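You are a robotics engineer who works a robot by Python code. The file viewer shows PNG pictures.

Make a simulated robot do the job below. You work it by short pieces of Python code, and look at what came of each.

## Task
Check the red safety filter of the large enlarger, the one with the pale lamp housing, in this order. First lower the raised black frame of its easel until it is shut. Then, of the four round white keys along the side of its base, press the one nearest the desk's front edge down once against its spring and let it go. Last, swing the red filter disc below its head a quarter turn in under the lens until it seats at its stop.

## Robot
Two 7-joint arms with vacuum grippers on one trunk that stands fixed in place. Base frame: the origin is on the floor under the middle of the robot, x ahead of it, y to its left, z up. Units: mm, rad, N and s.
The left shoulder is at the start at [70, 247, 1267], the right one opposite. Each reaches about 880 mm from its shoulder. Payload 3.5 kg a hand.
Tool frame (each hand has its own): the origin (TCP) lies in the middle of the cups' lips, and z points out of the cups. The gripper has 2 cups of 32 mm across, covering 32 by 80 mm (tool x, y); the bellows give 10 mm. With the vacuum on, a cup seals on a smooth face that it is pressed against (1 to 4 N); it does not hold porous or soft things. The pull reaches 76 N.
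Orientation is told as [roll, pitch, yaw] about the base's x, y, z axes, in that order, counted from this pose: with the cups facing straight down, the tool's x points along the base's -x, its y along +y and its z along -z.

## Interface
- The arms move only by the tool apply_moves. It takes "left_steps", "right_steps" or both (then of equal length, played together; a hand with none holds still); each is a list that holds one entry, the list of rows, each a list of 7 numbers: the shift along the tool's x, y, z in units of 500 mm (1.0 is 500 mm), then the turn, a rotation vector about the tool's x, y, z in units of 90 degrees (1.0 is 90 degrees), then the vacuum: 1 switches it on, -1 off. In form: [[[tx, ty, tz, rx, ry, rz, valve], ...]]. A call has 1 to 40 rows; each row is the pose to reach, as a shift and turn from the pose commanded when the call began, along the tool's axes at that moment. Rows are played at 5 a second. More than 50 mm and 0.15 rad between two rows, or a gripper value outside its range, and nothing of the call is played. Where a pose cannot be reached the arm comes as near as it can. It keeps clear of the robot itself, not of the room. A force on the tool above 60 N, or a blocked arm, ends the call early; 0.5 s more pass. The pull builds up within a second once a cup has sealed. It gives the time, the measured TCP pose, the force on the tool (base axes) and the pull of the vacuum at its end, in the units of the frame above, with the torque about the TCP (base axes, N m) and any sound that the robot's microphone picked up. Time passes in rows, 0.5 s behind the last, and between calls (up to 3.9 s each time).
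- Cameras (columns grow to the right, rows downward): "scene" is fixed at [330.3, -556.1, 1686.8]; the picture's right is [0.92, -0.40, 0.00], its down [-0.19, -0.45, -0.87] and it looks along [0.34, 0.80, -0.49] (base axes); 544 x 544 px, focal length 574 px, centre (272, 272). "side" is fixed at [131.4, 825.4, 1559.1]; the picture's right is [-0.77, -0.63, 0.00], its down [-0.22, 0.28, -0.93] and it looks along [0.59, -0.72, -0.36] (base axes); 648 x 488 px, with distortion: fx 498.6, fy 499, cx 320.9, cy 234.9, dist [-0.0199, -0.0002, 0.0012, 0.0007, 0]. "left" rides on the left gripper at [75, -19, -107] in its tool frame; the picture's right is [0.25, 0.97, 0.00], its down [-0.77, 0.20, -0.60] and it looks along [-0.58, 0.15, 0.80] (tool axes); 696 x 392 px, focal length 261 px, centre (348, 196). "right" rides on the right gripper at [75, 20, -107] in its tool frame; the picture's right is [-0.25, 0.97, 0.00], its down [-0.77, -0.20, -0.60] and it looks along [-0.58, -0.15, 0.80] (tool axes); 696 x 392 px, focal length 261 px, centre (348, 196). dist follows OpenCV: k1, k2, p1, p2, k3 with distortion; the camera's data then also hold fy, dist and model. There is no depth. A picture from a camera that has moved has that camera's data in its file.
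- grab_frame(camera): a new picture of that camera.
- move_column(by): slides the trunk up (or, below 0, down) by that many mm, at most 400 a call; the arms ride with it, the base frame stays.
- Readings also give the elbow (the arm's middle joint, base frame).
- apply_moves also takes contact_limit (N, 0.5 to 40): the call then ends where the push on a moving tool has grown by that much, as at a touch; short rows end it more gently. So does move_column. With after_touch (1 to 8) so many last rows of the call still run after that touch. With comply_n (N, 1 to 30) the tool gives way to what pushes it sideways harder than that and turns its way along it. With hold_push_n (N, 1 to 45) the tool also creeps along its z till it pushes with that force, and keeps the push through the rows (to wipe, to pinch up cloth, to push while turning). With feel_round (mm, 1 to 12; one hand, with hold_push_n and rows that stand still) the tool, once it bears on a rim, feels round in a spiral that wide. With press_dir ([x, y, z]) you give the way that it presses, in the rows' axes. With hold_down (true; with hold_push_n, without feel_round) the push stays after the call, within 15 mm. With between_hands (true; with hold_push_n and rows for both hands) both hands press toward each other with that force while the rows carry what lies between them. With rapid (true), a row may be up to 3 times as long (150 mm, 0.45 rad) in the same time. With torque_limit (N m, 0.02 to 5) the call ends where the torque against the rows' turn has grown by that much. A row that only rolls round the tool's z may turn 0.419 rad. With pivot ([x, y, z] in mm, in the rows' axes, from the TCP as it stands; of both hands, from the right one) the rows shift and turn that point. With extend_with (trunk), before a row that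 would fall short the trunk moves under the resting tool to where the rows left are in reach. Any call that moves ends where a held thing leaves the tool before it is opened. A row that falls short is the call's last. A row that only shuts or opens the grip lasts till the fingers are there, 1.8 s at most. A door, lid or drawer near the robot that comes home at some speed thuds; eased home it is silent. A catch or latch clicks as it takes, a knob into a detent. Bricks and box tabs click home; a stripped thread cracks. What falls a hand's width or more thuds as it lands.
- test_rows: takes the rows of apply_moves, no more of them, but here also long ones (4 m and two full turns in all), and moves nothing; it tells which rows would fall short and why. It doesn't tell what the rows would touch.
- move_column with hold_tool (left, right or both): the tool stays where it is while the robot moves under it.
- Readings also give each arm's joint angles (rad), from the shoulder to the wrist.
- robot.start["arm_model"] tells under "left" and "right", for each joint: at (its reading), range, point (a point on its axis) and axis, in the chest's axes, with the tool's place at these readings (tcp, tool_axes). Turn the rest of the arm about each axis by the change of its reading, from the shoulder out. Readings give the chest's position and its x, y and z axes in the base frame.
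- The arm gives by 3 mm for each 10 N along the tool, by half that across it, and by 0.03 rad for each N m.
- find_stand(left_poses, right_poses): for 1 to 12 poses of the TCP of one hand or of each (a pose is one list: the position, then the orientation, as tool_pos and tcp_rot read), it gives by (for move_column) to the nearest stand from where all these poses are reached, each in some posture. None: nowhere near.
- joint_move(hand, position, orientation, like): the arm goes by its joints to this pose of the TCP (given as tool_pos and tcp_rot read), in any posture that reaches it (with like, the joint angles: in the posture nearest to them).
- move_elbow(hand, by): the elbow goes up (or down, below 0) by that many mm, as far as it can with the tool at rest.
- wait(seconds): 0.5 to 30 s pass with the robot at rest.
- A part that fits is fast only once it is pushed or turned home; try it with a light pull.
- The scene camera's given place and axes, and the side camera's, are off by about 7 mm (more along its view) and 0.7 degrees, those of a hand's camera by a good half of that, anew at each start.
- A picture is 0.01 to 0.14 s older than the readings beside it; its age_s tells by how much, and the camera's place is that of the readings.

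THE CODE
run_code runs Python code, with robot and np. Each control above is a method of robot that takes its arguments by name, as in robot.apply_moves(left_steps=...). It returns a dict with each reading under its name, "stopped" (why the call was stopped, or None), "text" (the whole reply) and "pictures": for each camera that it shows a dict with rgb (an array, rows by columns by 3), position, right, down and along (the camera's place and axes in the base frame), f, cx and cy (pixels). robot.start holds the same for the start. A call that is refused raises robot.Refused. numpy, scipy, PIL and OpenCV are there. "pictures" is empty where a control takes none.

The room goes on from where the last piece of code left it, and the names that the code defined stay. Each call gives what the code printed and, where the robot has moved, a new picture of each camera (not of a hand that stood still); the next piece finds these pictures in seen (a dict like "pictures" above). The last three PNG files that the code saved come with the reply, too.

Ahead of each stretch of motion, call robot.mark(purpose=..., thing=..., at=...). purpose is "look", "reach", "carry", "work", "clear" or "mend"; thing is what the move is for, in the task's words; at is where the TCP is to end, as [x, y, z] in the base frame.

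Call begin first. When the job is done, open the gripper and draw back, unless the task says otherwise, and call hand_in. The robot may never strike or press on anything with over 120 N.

Request:
begin()

```text
The code runs in /workdir/runs/start0.
t: 0.0
left_tool_pos: [505.4, 383.2, 1475.0]
left_tcp_rot: [0.0, -0.001, 0.0]
left_ft_force: [1.1, -0.1, -0.3]
left_ft_torque: [0.0, 0.01, -0.01]
left_pull: 0.1
left_joint angles: [2.864, 0.058, -0.279, 1.192, 0.225, -1.67, -0.51]
left_elbow: [197.1, 276.3, 1602.1]
right_tool_pos: [384.9, -43.2, 1528.4]
right_tcp_rot: [0.002, 0.003, -0.001]
right_ft_force: [-0.9, -0.4, 0.1]
right_ft_torque: [-0.03, 0.0, 0.03]
right_pull: 0.1
right_joint angles: [2.946, 0.066, 0.667, 1.239, -0.675, -1.847, 1.307]
right_elbow: [163.0, -248.7, 1612.6]
trunk travel left (down, up): [-763.0, 77.0]
chest position: [0.2, -0.8, 1266.5]
chest axes: [[1.0, 0.0, -0.0001], [0.0, 1.0, -0.0001], [0.0001, 0.0001, 1.0]]
at 0 s; pictures: scene, right, left, side
```

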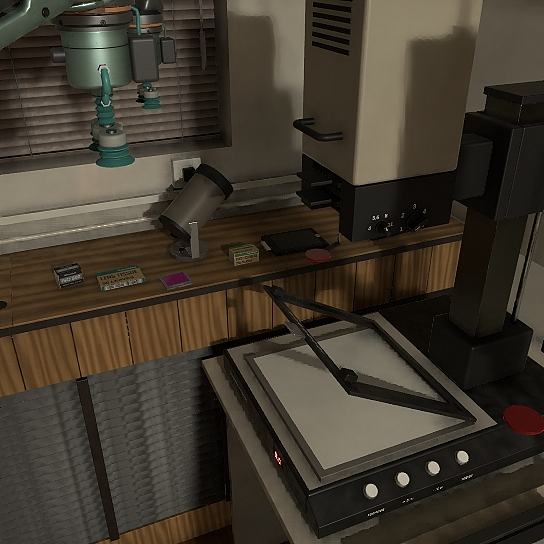

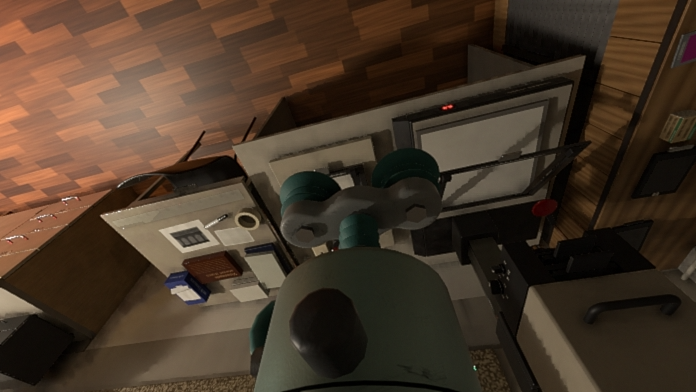

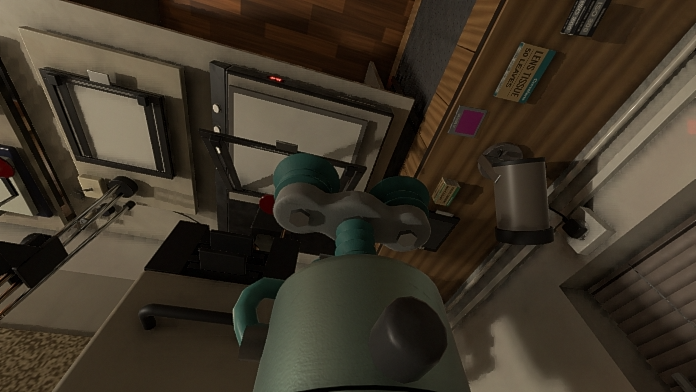

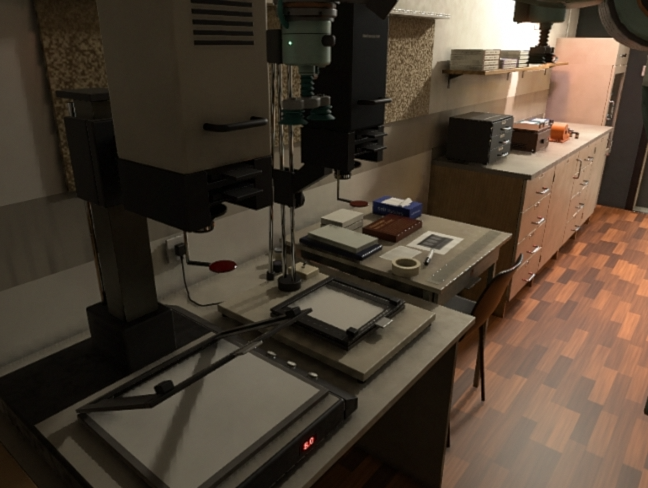

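```python
from PIL import Image
import cv2
S=robot.start
print(S.keys())
P=S['pictures']
for k,v in P.items():
    print(k,{a:(b if a!='rgb' else b.shape) for a,b in v.items()})
print(S['arm_model'])
def crop(p,box,sc,name,gam=0.6):
    im=p['rgb'] if isinstance(p,dict) else p
    x0,y0,x1,y1=box
    c=im[y0:y1,x0:x1].astype(np.float32)/255
    c=(c**gam*255).astype(np.uint8)
    c=cv2.resize(c,None,fx=sc,fy=sc,interpolation=cv2.INTER_CUBIC)
    st=10 if (x1-x0)<150 else 20
    for x in range((x0+st-1)//st*st,x1,st):
        X=int((x-x0+.5)*sc); cv2.line(c,(X,0),(X,8),(0,255,255),1); cv2.putText(c,str(x),(X-12,20),0,0.35,(0,255,255),1)
    for y in range((y0+st-1)//st*st,y1,st):
        Y=int((y-y0+.5)*sc); cv2.line(c,(0,Y),(8,Y),(0,255,255),1); cv2.putText(c,str(y),(10,Y+4),0,0.35,(0,255,255),1)
    Image.fromarray(c).save(name)
crop(P['scene'],(200,230,544,544),3,'a.png')
crop(P['side'],(40,180,400,488),3,'b.png')
crop(P['left'],(180,40,440,300),4,'c.png')
```

```text
dict_keys(['stopped', 'text', 't', 'left_tool_pos', 'left_tcp_rot', 'left_ft_force', 'left_ft_torque', 'left_pull', 'left_joint angles', 'left_elbow', 'right_tool_pos', 'right_tcp_rot', 'right_ft_force', 'right_ft_torque', 'right_pull', 'right_joint angles', 'right_elbow', 'trunk travel left (down, up)', 'chest position', 'chest axes', 'pictures', 'arm_model'])
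scene {'position': array([ 330.3, -556.1, 1686.8]), 'right': array([ 0.9186, -0.3952,  0.    ]), 'down': array([-0.1931, -0.4487, -0.8726]), 'along': array([ 0.3449,  0.8015, -0.4885]), 'f': 573.8, 'cx': 272.0, 'cy': 272.0, 'age_s': 0.096, 'rgb': (544, 544, 3)}
right {'position': array([ 310.6,  -23.8, 1636.4]), 'right': array([ 0.254 ,  0.9672, -0.0017]), 'down': array([ 0.7721, -0.2017,  0.6026]), 'along': array([ 0.5825, -0.1544, -0.7981]), 'f': 260.8, 'cx': 348.0, 'cy': 196.0, 'age_s': 0.101, 'rgb': (392, 696, 3)}
left {'position': array([ 431. ,  363.8, 1582.8]), 'right': array([-2.538e-01,  9.672e-01,  9.000e-04]), 'down': array([0.7705, 0.2017, 0.6047]), 'along': array([ 0.5847,  0.1541, -0.7965]), 'f': 260.8, 'cx': 348.0, 'cy': 196.0, 'age_s': 0.096, 'rgb': (392, 696, 3)}
side {'position': array([ 131.4,  825.4, 1559.1]), 'right': array([-0.7741, -0.6331,  0.    ]), 'down': array([-0.2249,  0.275 , -0.9348]), 'along': array([ 0.5918, -0.7236, -0.3552]), 'f': 498.6, 'cx': 320.9, 'cy': 234.9, 'fy': 499.0, 'dist': array([-0.0199, -0.0002,  0.0012,  0.0007,  0.    ]), 'model': 'radial', 'age_s': 0.101, 'rgb': (488, 648, 3)}
{'left': {'at': [2.86461, 0.05829, -0.27995, 1.19206, 0.2255, -1.66976, -0.50946], 'range': [[-1.15192, 2.96706], [-0.40143, 2.56563], [-2.56563, 2.56563], [0.03491, 2.51327], [-1.46608, 1.46608], [-2.00713, 2.00713], [-3.00197, 3.00197]], 'point': [[69.8, 174.1, 0.1], [69.8, 246.6, 0.1], [99.1, 252.9, 103.0], [195.9, 276.0, 334.5], [437.9, 345.7, 390.2], [505.4, 383.4, 397.8], [505.5, 383.3, 342.8]], 'axis': [[0.0, -1.0, -0.0001], [-0.9619, 0.0, 0.2734], [-0.2729, -0.0582, -0.9603], [-0.2811, 0.9594, 0.0217], [-0.0866, -0.0479, 0.9951], [0.4877, -0.873, 0.0004], [-0.0004, 0.0003, 1.0]], 'slides': [False, False, False, False, False, False, False],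 'tcp': [505.5, 383.3, 207.8], 'tool_axes': [[-1.0, 0.0001, -0.0004], [0.0001, 1.0, -0.0003], [0.0004, -0.0003, -1.0]]}, 'right': {'at': [2.94577, 0.06667, 0.66706, 1.23901, -0.67492, -1.84691, 1.30708], 'range': [[-1.15192, 2.96706], [-0.40143, 2.56563], [-2.56563, 2.56563], [0.03491, 2.51327], [-1.46608, 1.46608], [-2.00713, 2.00713], [-3.00197, 3.00197]], 'point': [[69.8, -174.3, 0.1], [69.8, -246.8, 0.1], [90.6, -254.0, 105.0], [163.3, -251.5, 346.2], [365.9, -115.8, 430.6], [385.4, -43.7, 451.8], [385.3, -43.6, 396.8]], 'axis': [[0.0, -1.0, -0.0001], [0.9809, 0.0, -0.1945], [0.194, -0.0667, 0.9787], [-0.5967, 0.7839, 0.1717], [0.0702, 0.2642, -0.9619], [0.9654, -0.261, -0.0012], [-0.001, 0.0011, -1.0]], 'slides': [False, False, False, False, False, False, False], 'tcp': [385.2, -43.4, 261.8], 'tool_axes': [[-1.0, 0.0003, 0.001], [0.0003, 1.0, 0.0011], [-0.001, 0.0011, -1.0]]}}
at 0 s; pictures: a.png, b.png, c.png
```

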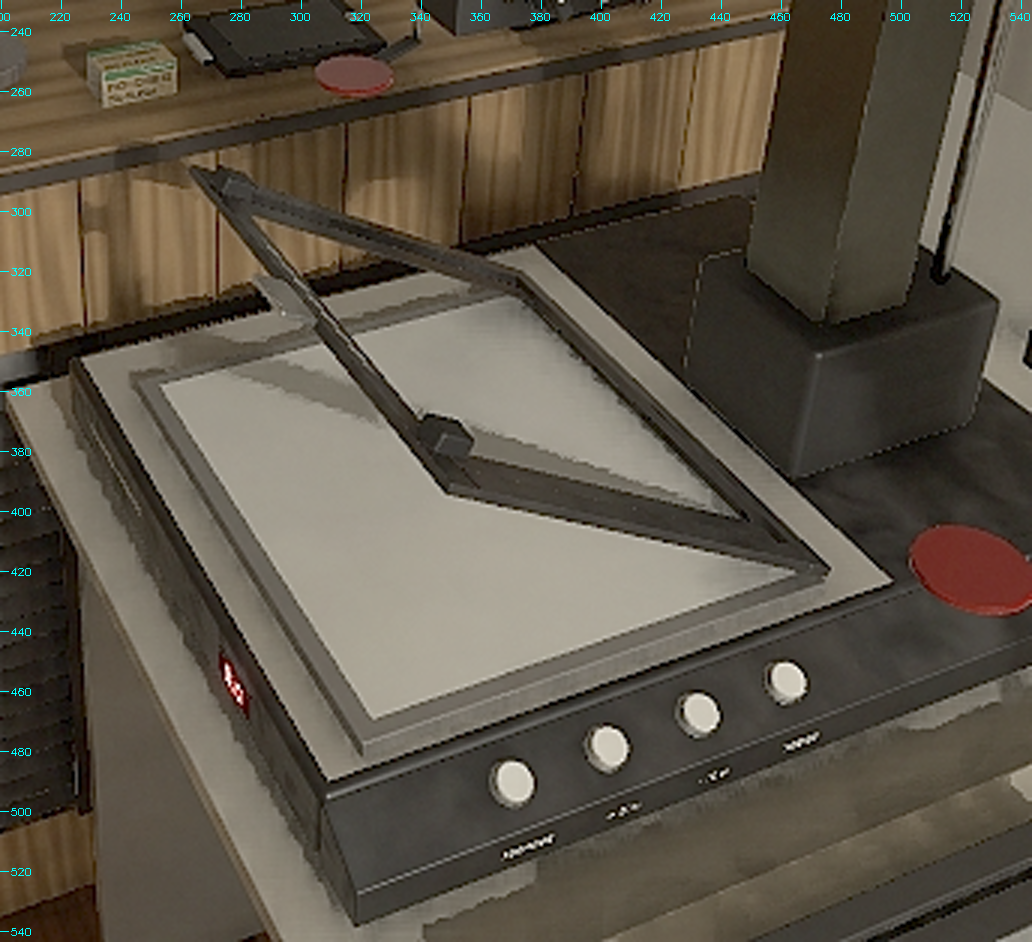

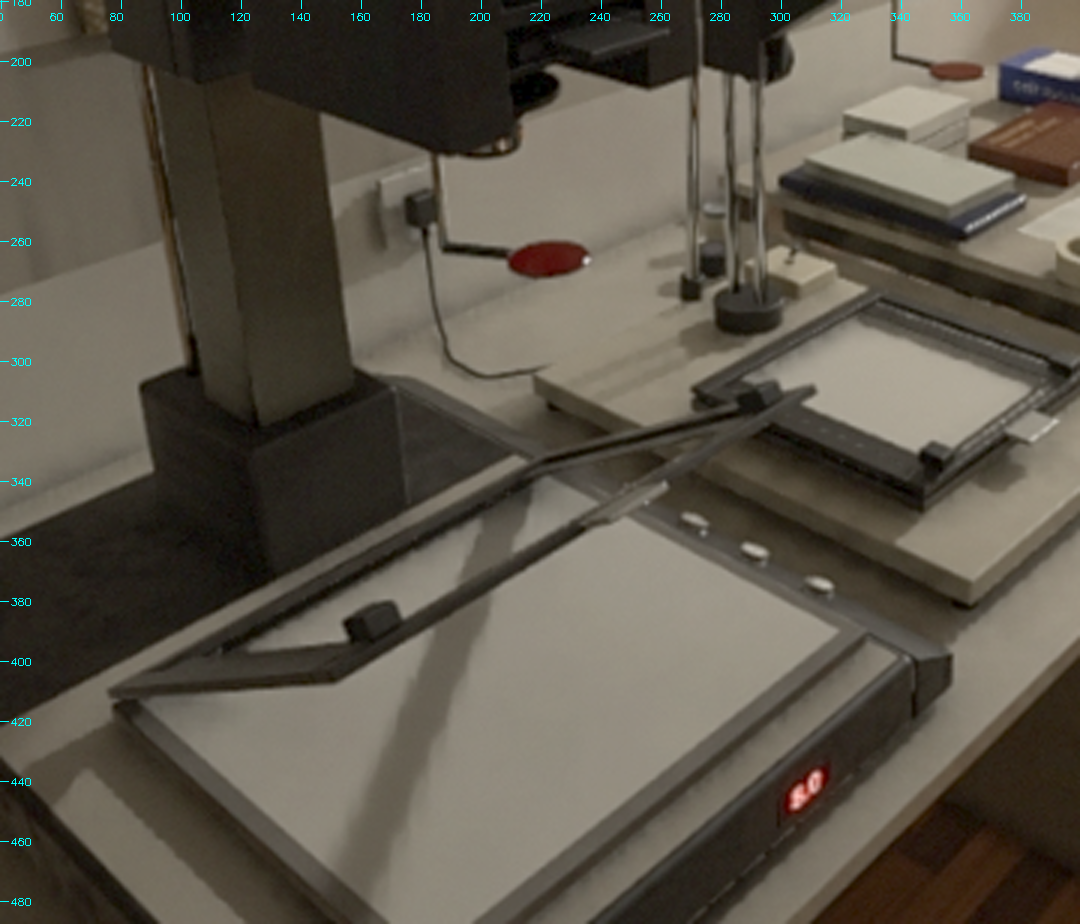

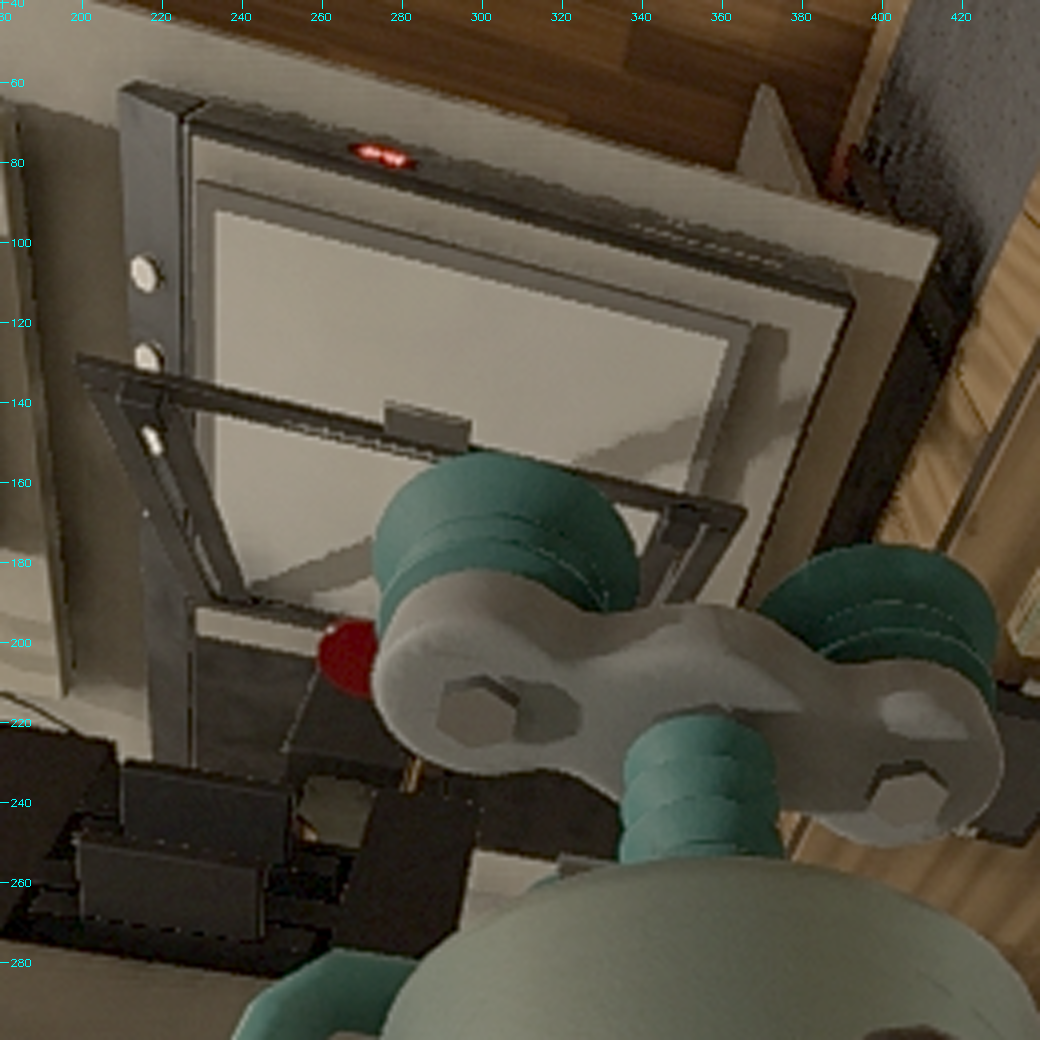

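```python
def avg(cam,n=6):
    ims=[]
    for i in range(n):
        r=robot.grab_frame(camera=cam); p=r['pictures'][cam]; ims.append(p['rgb'].astype(np.float32))
    p=dict(p); p['rgb']=np.mean(ims,0)
    return p
A={c:avg(c) for c in ['scene','side','left','right']}
crop(A['right'],(380,60,620,300),4,'a.png')
crop(A['scene'],(280,140,480,290),5,'b.png',0.5)
crop(A['side'],(130,140,300,290),6,'c.png',0.5)
```

```text
at 0 s; pictures: a.png, b.png, c.png
```

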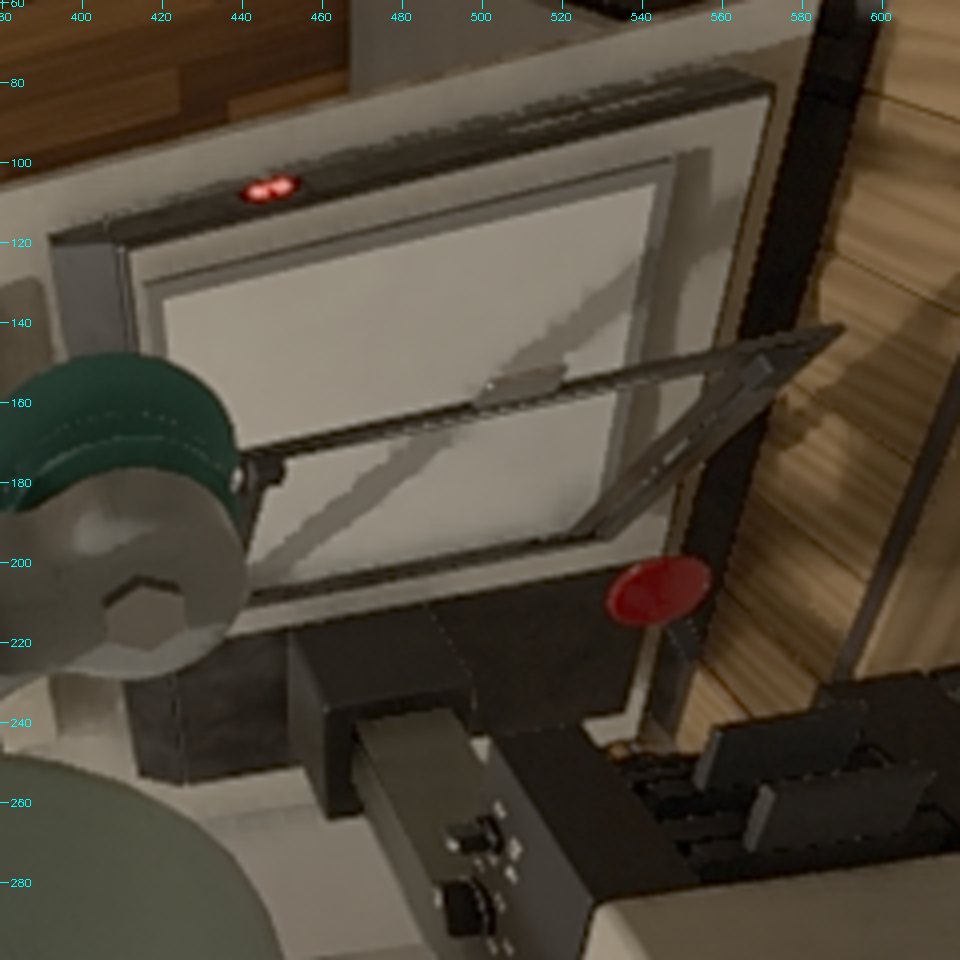

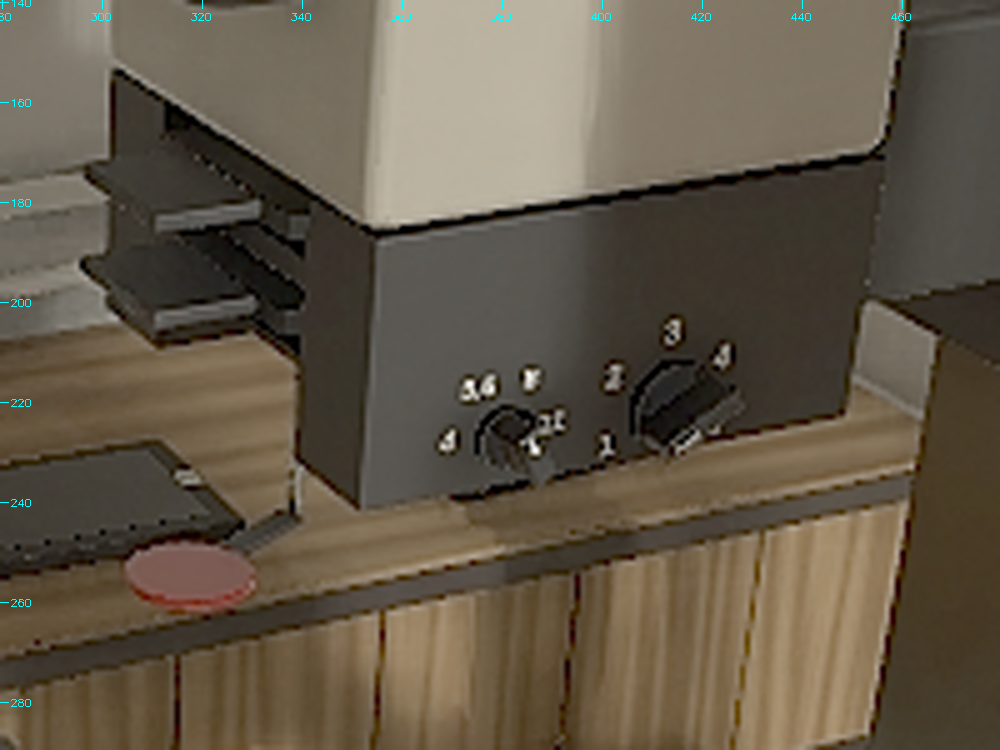

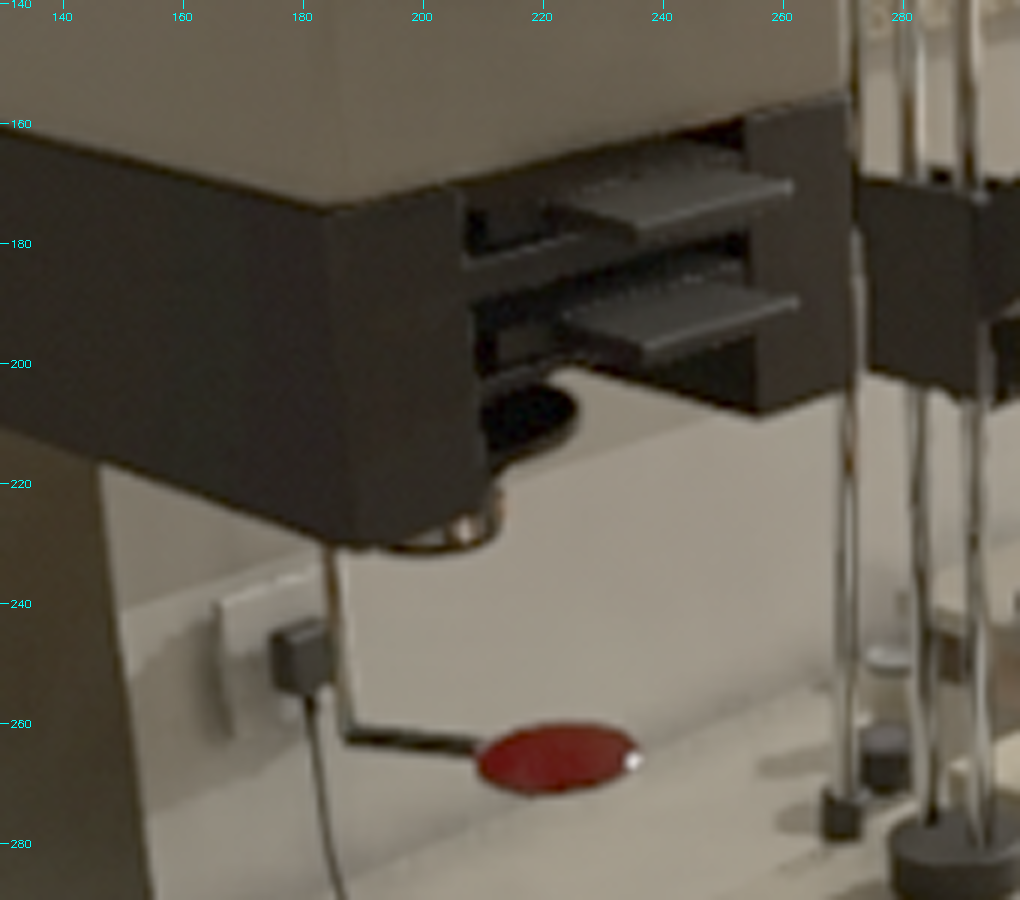

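```python
from scipy.optimize import least_squares
from scipy.spatial.transform import Rotation as Rot
def camR(p): return np.array([p['right'],p['down'],p['along']])
def proj(p,X,d=None):
    R=camR(p); c=np.array(p['position'],float)
    X=np.atleast_2d(np.array(X,float))
    q=(X-c)@R.T
    if d is not None:
        q=Rot.from_rotvec(d[3:6]).apply(q-d[:3])
    x=q[:,0]/q[:,2]; y=q[:,1]/q[:,2]
    if 'dist' in p:
        k1,k2,p1,p2,k3=p['dist']; r2=x*x+y*y; s=1+k1*r2+k2*r2*r2
        x,y=x*s+2*p1*x*y+p2*(r2+2*x*x), y*s+p1*(r2+2*y*y)+2*p2*x*y
    return np.c_[p['f']*x+p['cx'],p.get('fy',p['f'])*y+p['cy']]
V={c:(c,A[c]) for c in A}
obs={
'paperFR':{'scene':(324.3,469.7),'side':(319.3,390.3),'left':(234,92.5),'right':(420.8,134.5)},
'paperFL':{'scene':(253.3,358),'left':(362.3,124.8),'right':(544,105.8)},
'plateFR':{'scene':(321.3,478),'left':(229.3,85.3),'right':(415.8,131.3)},
'plateFL':{'scene':(244.3,354.7),'left':(367.8,121),'right':(549,99.3)},
'boardFR':{'scene':(310.3,490.3),'left':(228,73.8),'right':(412.8,123),'side':(340.3,399)},
'boardFL':{'scene':(226.7,349.3),'left':(392,117.3),'right':(572.3,84.3)},
'boardBR':{'scene':(497.3,423.3),'left':(229,198.8),'side':(211.5,332)},
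'frameFR':{'scene':(349,394),'side':(311.7,309.3),'left':(199.3,128.5)},
'frameFL':{'scene':(263.3,286),'side':(152.3,406.7),'left':(366.5,167.3),'right':(591.3,141.3)},
'frameBL':{'scene':(373,320.3),'side':(76.3,410.3)},
'key1':{'scene':(371.7,490.7),'side':(313,374.3),'left':(216,108.3)},
'key2':{'scene':(403,479),'side':(291.7,363.3),'left':(216.8,129)},
'key3':{'scene':(433.7,467.3),'side':(271.3,353)},
'disc':{'scene':(318.2,254.8),'side':(223,266.3),'right':(544.5,207.8)},
'pivot':{'scene':(338.8,243.4),'side':(187.8,262.5)},
'disp':{'scene':(277.7,457.7),'side':(308.3,443.3),'left':(275.3,79),'right':(447.5,107)},
'tabR':{'left':(276.5,140.5),'scene':(293.7,335),'side':(262,341)},
'tabL':{'left':(297.8,145.3),'scene':(285,322),'right':(521.5,151)},
'headTopFR':{'scene':(354.6,186.6),'side':(271,154.5),'right':(528.5,285.5)},
'headTopFL':{'scene':(302.4,153.6),'side':(185,174.5),'left':(298,252.5)},
'headBotFR':{'scene':(352,241.2),'side':(270.5,204),'right':(525,240.8)},
'headBotFL':{'side':(189,231),'left':(299.5,239.5)},
'tray2R':{'scene':(311,202.5),'side':(262.5,189.5),'left':(211,229.8),'right':(557,243)},
'tray2L':{'scene':(296,192),'side':(237,196.5),'left':(252.5,237.5),'right':(595.5,235.3)},
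'tray1R':{'scene':(311,183),'side':(261.7,170.3),'left':(199,249.5),'right':(570,256.5)},
'deskFL':{'scene':(201.5,360.5),'left':(414.3,98.8),'right':(584,56)},
}
cams=['scene','side','left','right']
def BA(obs,V,verbose=True):
    names=list(obs)
    def res(v):
        D=v[:24].reshape(4,6); X=v[24:].reshape(-1,3); r=[]
        for i,n in enumerate(names):
            for w,uv in obs[n].items():
                c,p=V[w]
                r+=list((proj(p,X[i],D[cams.index(c)])[0]-uv)/0.7)
        for j in range(4):
            s=1 if j<2 else .55
            r+=list(D[j,:3]/(np.array([5,5,8])*s))+list(D[j,3:]/(0.009*s))
        return np.array(r)
    v0=np.r_[np.zeros(24),np.tile([750,250,1000.],len(names))]
    o=least_squares(res,v0,x_scale=np.r_[np.tile([1,1,1,.001,.001,.001],4),np.ones(3*len(names))])
    o=least_squares(res,o.x,loss='soft_l1',x_scale=np.r_[np.tile([1,1,1,.001,.001,.001],4),np.ones(3*len(names))])
    D=dict(zip(cams,o.x[:24].reshape(4,6))); X=dict(zip(names,o.x[24:].reshape(-1,3)))
    if verbose:
        for c in cams: print(c,D[c].round(4))
        for n in names: print(n,X[n].round(1),{w:(proj(V[w][1],X[n],D[V[w][0]])[0]-uv).round(1).tolist() for w,uv in obs[n].items()})
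    return D,X
np.set_printoptions(suppress=True,linewidth=160)
D,X=BA(obs,V)
```

```text
scene [-5.0314  0.6778  1.7436 -0.0021  0.0078  0.0041]
side [-0.8563  7.5928  4.7295  0.0001 -0.0038 -0.0039]
left [-0.0875  1.0238 -0.5009  0.0002 -0.0047 -0.0009]
right [-0.7059  0.8023 -1.4419 -0.001   0.0012  0.0023]
paperFR [713.8 115.  830.6] {'scene': [0.1, 0.0], 'side': [0.2, 0.0], 'left': [0.1, -0.1], 'right': [0.2, 0.2]}
paperFL [713.4 487.5 830.1] {'scene': [-0.2, -0.1], 'left': [0.2, 0.1], 'right': [-0.3, 0.0]}
plateFR [699.5 101.  828.6] {'scene': [-0.3, 0.3], 'left': [-0.2, 0.4], 'right': [0.4, 0.2]}
plateFL [694.5 497.3 837.3] {'scene': [0.0, 0.4], 'left': [-0.2, -0.3], 'right': [0.8, 0.4]}
boardFR [673.3  94.  815.2] {'scene': [-0.5, 0.2], 'left': [0.1, 0.1], 'right': [-0.5, -0.0], 'side': [-0.7, -0.3]}
boardFL [674.5 570.5 810.5] {'scene': [0.4, -0.2], 'left': [0.1, -0.2], 'right': [-0.1, -0.3]}
boardBR [1113.4   94.6  817.4] {'scene': [0.1, 0.1], 'left': [0.5, -0.7], 'side': [-0.1, -0.5]}
frameFR [ 745.4  100.8 1017.9] {'scene': [0.2, -0.3], 'side': [0.3, 0.3], 'left': [0.0, 0.0]}
frameFL [ 744.8  498.1 1018.8] {'scene': [-0.3, -0.1], 'side': [-1.0, -0.7], 'left': [0.1, -0.5], 'right': [-1.4, -0.5]}
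frameBL [1054.5  498.2  844.5] {'scene': [0.2, -0.3], 'side': [0.2, 0.2]}
key1 [783.2  55.1 806.9] {'scene': [0.0, -0.0], 'side': [-0.1, 0.1], 'left': [-0.1, -0.1]}
key2 [852.   54.9 807.6] {'scene': [-0.1, 0.0], 'side': [0.2, 0.2], 'left': [-0.1, 0.6]}
key3 [923.2  55.3 808.2] {'scene': [-0.0, 0.0], 'side': [-0.0, -0.0]}
disc [ 780.9  305.2 1183.8] {'scene': [-0.2, 0.0], 'side': [-0.6, -0.7], 'right': [-0.5, -0.7]}
pivot [ 841.8  334.6 1183. ] {'scene': [0.0, -0.0], 'side': [0.0, 0.0]}
disp [661.7 215.1 784.9] {'scene': [0.3, -0.0], 'side': [0.3, -0.1], 'left': [0.5, -0.2], 'right': [0.1, 0.1]}
tabR [ 720.3  275.3 1036.1] {'left': [-0.2, -0.4], 'scene': [0.4, -0.6], 'side': [0.1, 0.4]}
tabL [ 722.1  324.2 1033.9] {'left': [0.1, 0.1], 'scene': [-0.3, 0.0], 'right': [-0.2, 0.2]}
headTopFR [ 773.9  179.3 1365.5] {'scene': [0.2, -0.0], 'side': [-0.1, -0.8], 'right': [0.0, -1.4]}
headTopFL [ 764.4  377.5 1361.9] {'scene': [-6.5, 0.1], 'side': [-0.2, 3.0], 'left': [-1.1, 30.9]}
headBotFR [ 776.2  183.9 1268.8] {'scene': [-1.5, -0.4], 'side': [-0.3, 0.6], 'right': [-20.2, 2.4]}
headBotFL [ 777.1  370.  1268.7] {'side': [0.4, 0.4], 'left': [0.1, 0.7]}
tray2R [ 732.3  244.8 1319.5] {'scene': [0.4, 0.7], 'side': [-0.0, -0.1], 'left': [-0.3, 0.3], 'right': [0.9, -0.9]}
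tray2L [ 731.2  303.1 1320. ] {'scene': [0.1, -0.7], 'side': [0.4, 0.3], 'left': [0.5, -0.3], 'right': [-0.2, 0.8]}
tray1R [ 731.7  244.3 1353.9] {'scene': [0.9, 0.8], 'side': [0.4, -0.5], 'left': [0.3, -1.0], 'right': [0.9, 0.9]}
deskFL [622.9 633.8 744. ] {'scene': [0.2, 0.2], 'left': [-0.5, 0.2], 'right': [0.4, -0.5]}
at 0 s; pictures: none, as the robot has not moved
```

```python
del obs['headTopFL']; del obs['headBotFR']['right']
crop(A['scene'],(290,400,500,544),5,'a.png',0.55)
crop(A['scene'],(0,0,220,180),5,'b.png',0.55)
crop(A['side'],(240,290,380,440),7,'c.png',0.55)
```

```text
at 0 s; pictures: a.png, b.png, c.png
```

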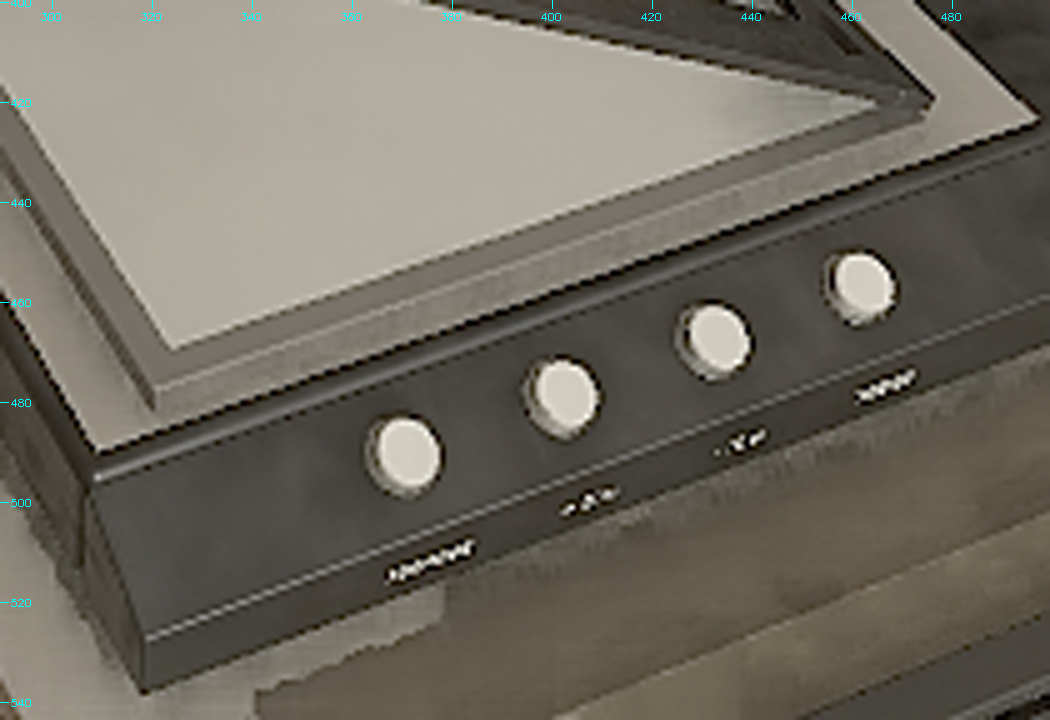

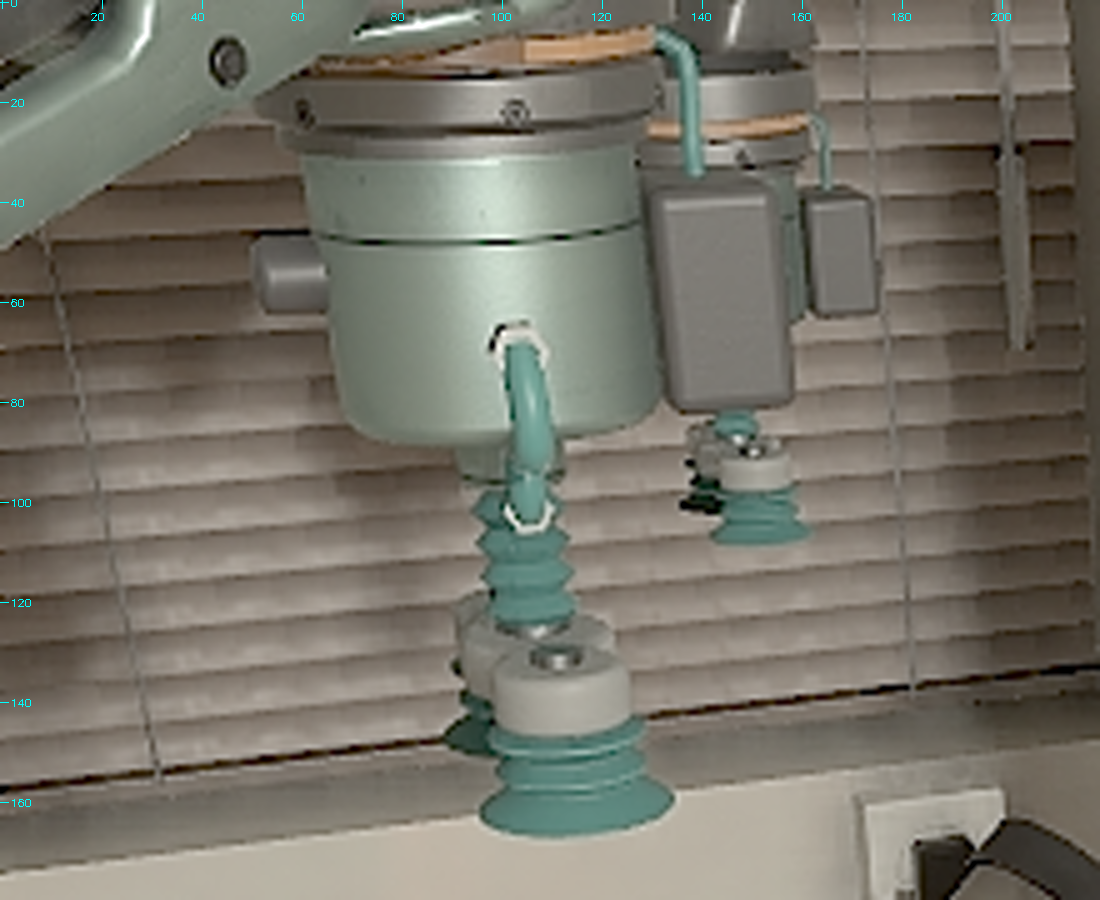

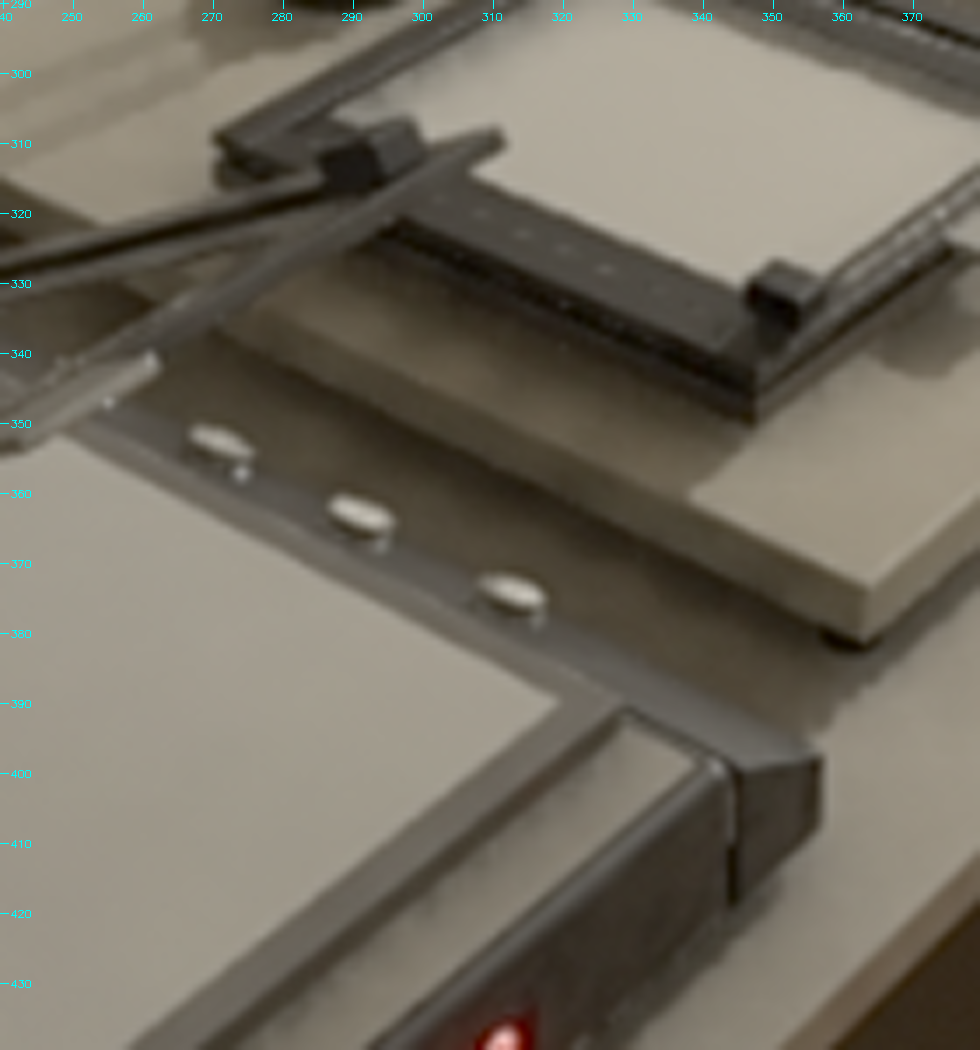

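```python
obs['panelLow']={'scene':(318.8,527.4),'side':(357,397.7),'left':(209.8,62.5),'right':(392.3,119.3)}
obs['panelUp']={'scene':(308,497.4),'side':(345,400.3),'left':(225.3,70.3),'right':(409,122.3)}
obs['panelBot']={'scene':(318.6,538.6),'side':(357,408)}
obs['frameBR']={'scene':(477,419.6),'side':(215,334)}
obs['key1']['scene']=(371.8,490.4); obs['key2']['scene']=(403.2,478.8); obs['key3']['scene']=(433.6,467.7)
obs['key1']['side']=(312.7,374.2); obs['key2']['side']=(291.4,363.2); obs['key3']['side']=(271.3,352.9)
D,X=BA(obs,V,False)
for n in X: print(n,X[n].round(1))
def ray(p,uv,d):
    o=least_squares(lambda a: proj(p,np.array(p['position'])+d[:3]@camR(p)+(np.r_[a,1]*1000)@camR(p),d)[0]-uv,[0,0])
    v=np.r_[o.x,1]@camR(p)
    return np.array(p['position'])+d[:3]@camR(p), v/np.linalg.norm(v)
def onplane(p,uv,d,ax,val):
    c,v=ray(p,np.array(uv),d); return c+v*(val-c[ax])/v[ax]
print('cups check', proj(A['scene'],[[384.9,-43.2-24,1528.4],[505.4,383.2-24,1475]],D['scene']), 'obs (115.4,162.4) (152,107)')
print('side', proj(A['side'],[[505.4,383.2+24,1475],[505.4,383.2-24,1475]],D['side']))
for z in (770,780,790): print('2nd board corner',onplane(A['side'],(364,373.5),D['side'],2,z), onplane(A['left'],(183,65),D['left'],2,z))
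print('disc edges',[onplane(A['scene'],u,D['scene'],2,1184).round(1) for u in [(305,254.5),(331.4,255.5)]],[onplane(A['side'],u,D['side'],2,1184).round(1) for u in [(209.2,267.5),(237,265.8)]])
crop(A['side'],(230,0,400,170),6,'c.png',0.55)
crop(A['scene'],(270,0,500,200),4,'b.png',0.55)
```

```text
paperFR [713.6 114.  831.6]
paperFL [712.7 486.1 831.8]
plateFR [699.5 100.2 829.3]
plateFL [693.9 495.8 839. ]
boardFR [673.1  93.  816.1]
boardFL [673.8 568.6 812.6]
boardBR [1112.9   93.4  818.6]
frameFR [ 745.3   99.8 1018.7]
frameFL [ 744.   496.7 1020.7]
frameBL [1053.7  496.7  846.1]
key1 [783.3  54.2 808. ]
key2 [852.3  54.  808.5]
key3 [922.7  53.8 808.8]
disc [ 780.5  304.2 1185.1]
pivot [ 841.5  333.2 1184.4]
disp [661.4 214.1 786.1]
tabR [ 720.   274.3 1037.3]
tabL [ 721.7  323.5 1034.8]
headTopFR [ 773.9  178.7 1366.5]
headBotFR [ 777.6  180.3 1270. ]
headBotFL [ 775.3  369.6 1270.7]
tray2R [ 731.9  244.3 1320.4]
tray2L [ 730.8  302.5 1320.9]
tray1R [ 731.3  244.  1354.7]
deskFL [622.2 631.4 746.6]
panelLow [664.2  35.3 787.1]
panelUp [666.1  84.2 810.7]
panelBot [664.8  34.9 756.8]
frameBR [1072.4  110.8  831.1]
cups check [[114.67145383 164.17109148]
 [152.16515825 106.9773875 ]] obs (115.4,162.4) (152,107)
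side [[296.61445016 120.51075272]
 [323.89240615 115.88273727]]
2nd board corner [716.36888567 -69.05655004 770.        ] [695.9496183  -46.07291337 770.        ]
2nd board corner [708.95287619 -57.67656495 780.        ] [692.69546958 -41.03493459 780.        ]
2nd board corner [701.53686672 -46.29657987 790.        ] [689.44132085 -35.99695581 790.        ]
disc edges [array([ 759.5,  316.6, 1184. ]), array([ 803.9,  293.4, 1184. ])] [array([ 794.9,  322.2, 1184. ]), array([ 761.8,  286.4, 1184. ])]
at 0 s; pictures: c.png, b.png
```

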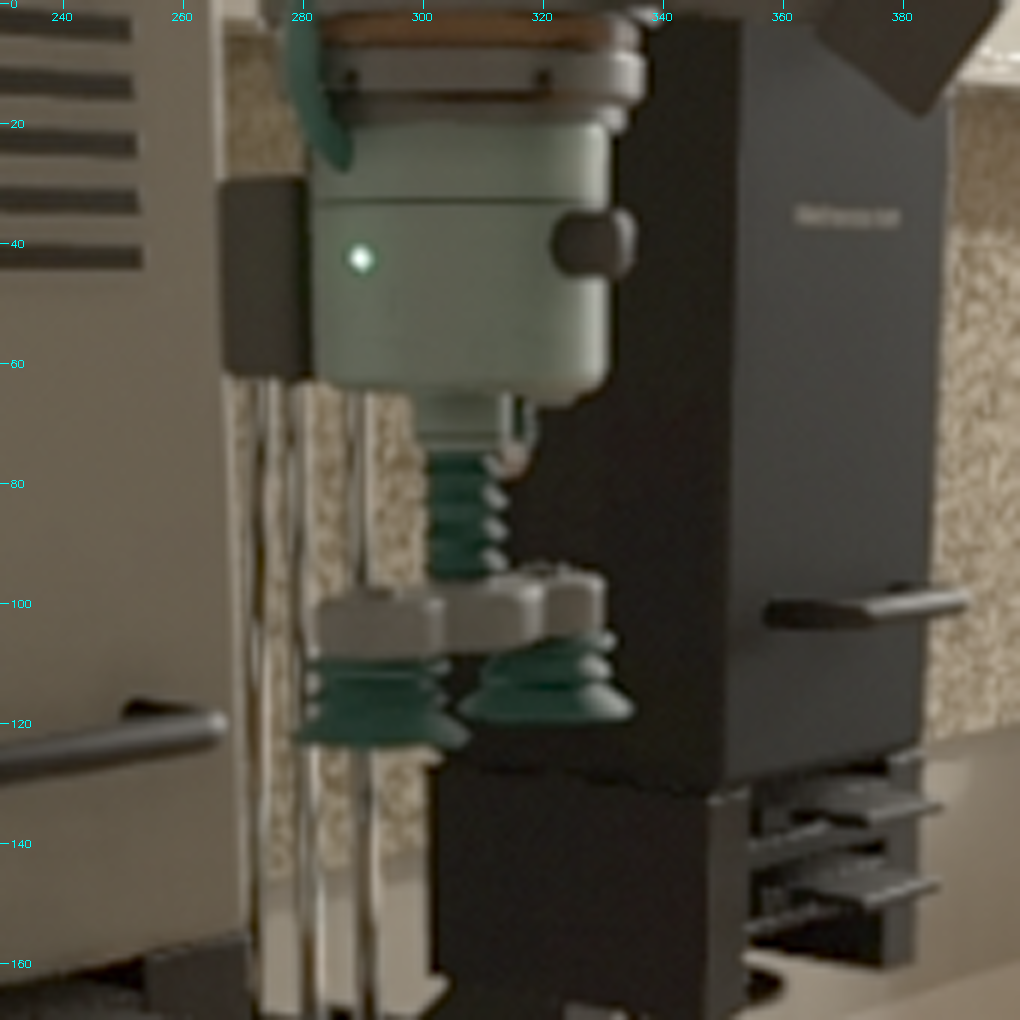

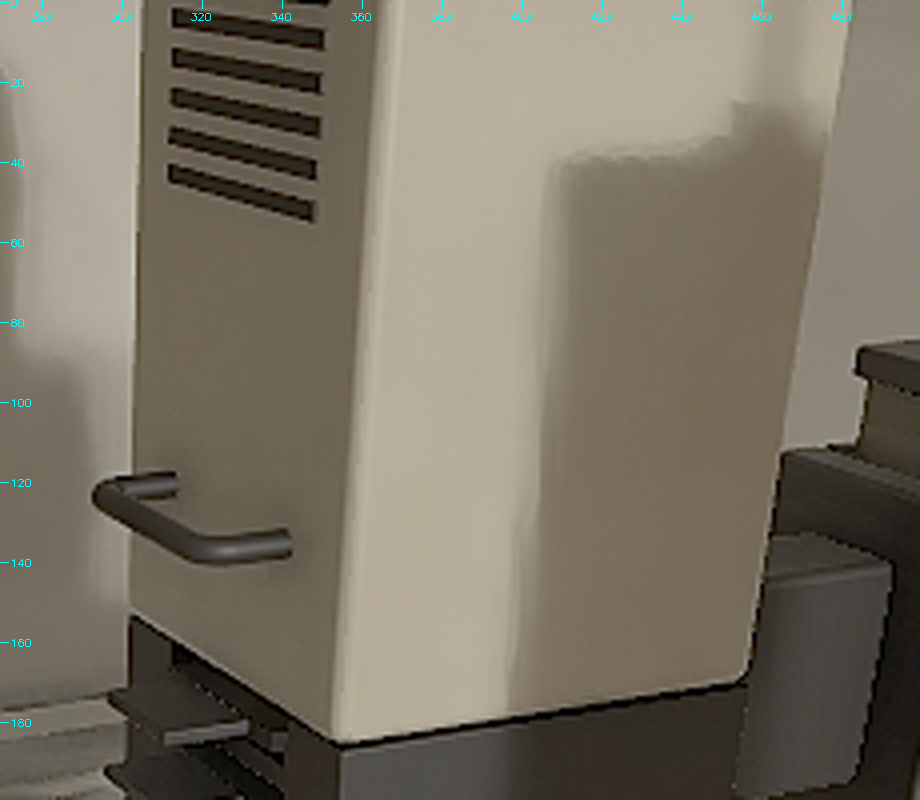

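```python
del obs['frameBR']
known=[('scene',[384.9,-67.2,1528.4],(115.4,162.6)),('scene',[505.4,359.2,1475],(152,107)),('side',[505.4,407.2,1475],(293.5,122)),('side',[505.4,359.2,1475],(321,117.8))]
def BA(obs,V,verbose=True):
    names=list(obs)
    def res(v):
        D=v[:24].reshape(4,6); X=v[24:].reshape(-1,3); r=[]
        for i,n in enumerate(names):
            for w,uv in obs[n].items():
                c,p=V[w]
                r+=list((proj(p,X[i],D[cams.index(c)])[0]-uv)/0.7)
        for w,x,uv in known:
            c,p=V[w]; r+=list((proj(p,x,D[cams.index(c)])[0]-uv)/1.0)
        for j in range(4):
            s=1 if j<2 else .55
            r+=list(D[j,:3]/(np.array([5,5,8])*s))+list(D[j,3:]/(0.009*s))
        return np.array(r)
    v0=np.r_[np.zeros(24),np.concatenate([X.get(n,[800,250,1100.]) for n in names])]
    xs=np.r_[np.tile([1,1,1,.001,.001,.001],4),np.ones(3*len(names))]
    o=least_squares(res,v0,x_scale=xs); o=least_squares(res,o.x,loss='soft_l1',x_scale=xs)
    D=dict(zip(cams,o.x[:24].reshape(4,6))); Y=dict(zip(names,o.x[24:].reshape(-1,3)))
    if verbose:
        for c in cams: print(c,D[c].round(4))
        for n in names: print(n,Y[n].round(1),max(np.abs(proj(V[w][1],Y[n],D[V[w][0]])[0]-uv).max() for w,uv in obs[n].items()).round(1))
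    return D,Y
D,X=BA(obs,V)
print('frameBR',onplane(A['scene'],(477,419.6),D['scene'],1,X['frameFR'][1]),'plateBR',onplane(A['scene'],(474.5,423.6),D['scene'],1,X['frameFR'][1]))
R0=np.diag([-1.,1,-1])
def RofE(e): return Rot.from_euler('xyz',e).as_matrix()@R0
def EofR(R): return Rot.from_matrix(R@R0.T).as_euler('xyz')
M=S['arm_model']['left']
def fk(q,M=M):
    R=np.eye(3); t=np.zeros(3); pts=[]
    for i in range(7):
        a=np.array(M['axis'][i]); p=np.array(M['point'][i]); pts.append(R@p+t)
        Ri=Rot.from_rotvec(a*(q[i]-M['at'][i])).as_matrix()
        t=R@(p-Ri@p)+t; R=R@Ri
    return R@np.array(M['tcp'])+t, R@np.array(M['tool_axes']).T, np.array(pts)
def ik(p,R,zc,q0,M=M):
    lo,hi=np.array(M['range']).T
    def f(q):
        t,Rr,_=fk(q,M); return np.r_[t+[0,0,zc]-p,300*Rot.from_matrix(Rr@R.T).as_rotvec(),2*(q-q0)]
    o=least_squares(f,np.clip(q0,lo+.02,hi-.02),bounds=(lo+.01,hi-.01)); return o.x,np.linalg.norm(o.fun[:6])
rad=np.radians
poses={'f0':[748,299,1040,0,-rad(33),0],'f1':[695,299,850,0,-rad(33),0],'key':[797,30,812,0,-rad(35),0],'keyb':[797,30,805,rad(15),-rad(35),0],
'd0':[735,315,1184,0,-rad(89),-rad(45)],'d1':[850,246,1184,0,-rad(89),rad(10)]}
for zc in (1066,1016,966):
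    q=np.array(M['at'])
    for n,p in poses.items():
        q,e=ik(np.array(p[:3]),RofE(p[3:]),zc,q); print(zc,n,q.round(2),round(e,1),(fk(q)[2][3]+[0,0,zc]).round())
print(robot.find_stand(left_poses=[list(map(float,p)) for p in poses.values()])['text'])
```

```text
scene [-5.3717  3.6347 -0.0282 -0.0058  0.0075  0.0035]
side [ 1.7491  2.5772  7.7712  0.0016 -0.0048 -0.0058]
left [-2.1668  0.079  -2.1472  0.0011 -0.0029 -0.0017]
right [-1.019   0.9476 -1.0748 -0.0008  0.0017  0.0013]
paperFR [712.  112.7 835.1] 0.2
paperFL [711.6 483.2 836. ] 0.3
plateFR [697.8  98.8 832.9] 0.4
plateFL [692.9 493.  843.2] 0.9
boardFR [671.6  91.8 819.7] 0.8
boardFL [672.9 565.3 817. ] 0.3
boardBR [1109.8   91.8  822.4] 0.6
frameFR [ 743.4   98.  1021.3] 0.5
frameFL [ 742.9  494.  1023.5] 1.2
frameBL [1051.6  494.1  850.2] 0.2
key1 [781.4  53.  811.7] 0.1
key2 [850.1  52.7 812.3] 0.8
key3 [920.3  52.5 812.6] 0.1
disc [ 778.8  301.5 1187.3] 0.7
pivot [ 839.7  330.5 1186.8] 0.1
disp [660.2 212.6 789.8] 0.6
tabR [ 718.5  272.1 1040. ] 0.7
tabL [ 720.4  321.1 1037.6] 0.4
headTopFR [ 771.8  176.1 1367.9] 0.8
headBotFR [ 775.6  177.7 1271.9] 0.2
headBotFL [ 773.6  366.8 1273. ] 1.0
tray2R [ 730.2  241.6 1322.2] 0.9
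tray2L [ 729.2  299.8 1322.6] 1.1
tray1R [ 729.5  241.5 1356.4] 1.2
deskFL [621.6 627.9 751.7] 0.6
panelLow [662.6  34.4 790.7] 2.1
panelUp [664.6  83.  814.2] 1.3
panelBot [663.3  34.  760.5] 0.0
frameBR [1056.23298861   98.03058642  847.30390061] plateBR [1051.80813418   98.03058642  837.94498139]
1066 f0 [ 2.41  0.13  0.06  1.27  0.11 -0.56 -0.17] 0.0 [ 329.  292. 1310.]
1066 f1 [ 2.23  0.17  0.05  1.59  0.07 -0.06 -0.17] 0.0 [ 367.  307. 1258.]
1066 key [ 1.8  -0.33  0.16  0.76  0.29 -0.42  0.13] 0.1 [ 404.  125. 1112.]
1066 keyb [ 1.63 -0.39  0.44  0.44  0.87 -0.35 -0.3 ] 20.2 [ 396.   98. 1057.]
1066 d0 [ 2.22  0.89  0.78  1.32 -0.35 -0.44 -1.09] 0.0 [ 275.  511. 1195.]
1066 d1 [ 2.14  0.37  0.93  1.16  0.46  0.63 -0.71] 0.0 [ 368.  351. 1235.]
1016 f0 [ 2.46  0.13  0.06  1.2   0.13 -0.68 -0.18] 0.0 [ 318.  289. 1271.]
1016 f1 [ 2.33  0.18  0.06  1.61  0.09 -0.15 -0.17] 0.0 [ 346.  307. 1237.]
1016 key [ 1.91 -0.33  0.18  0.81  0.29 -0.47  0.13] 0.1 [ 398.  126. 1098.]
1016 keyb [ 1.73 -0.39  0.45  0.47  0.9  -0.41 -0.32] 17.4 [ 395.   98. 1038.]
1016 d0 [ 2.27  0.87  0.83  1.26 -0.27 -0.5  -1.05] 0.0 [ 273.  504. 1160.]
1016 d1 [ 2.22  0.31  0.89  1.08  0.51  0.51 -0.67] 0.0 [ 359.  334. 1209.]
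966 f0 [ 2.48  0.12  0.07  1.09  0.15 -0.81 -0.2 ] 0.0 [ 312.  286. 1228.]
966 f1 [ 2.42  0.18  0.06  1.6   0.11 -0.25 -0.18] 0.0 [ 324.  307. 1211.]
966 key [ 2.   -0.32  0.19  0.83  0.29 -0.54  0.13] 0.1 [ 389.  128. 1077.]
966 keyb [ 1.82 -0.39  0.44  0.5   0.92 -0.48 -0.32] 17.2 [ 392.   98. 1019.]
966 d0 [ 2.32  0.82  0.86  1.17 -0.22 -0.57 -1.  ] 0.0 [ 275.  492. 1128.]
966 d1 [ 2.28  0.25  0.83  0.96  0.53  0.37 -0.64] 0.0 [ 351.  312. 1178.]
by: None
at 0 s; pictures: scene, side
```

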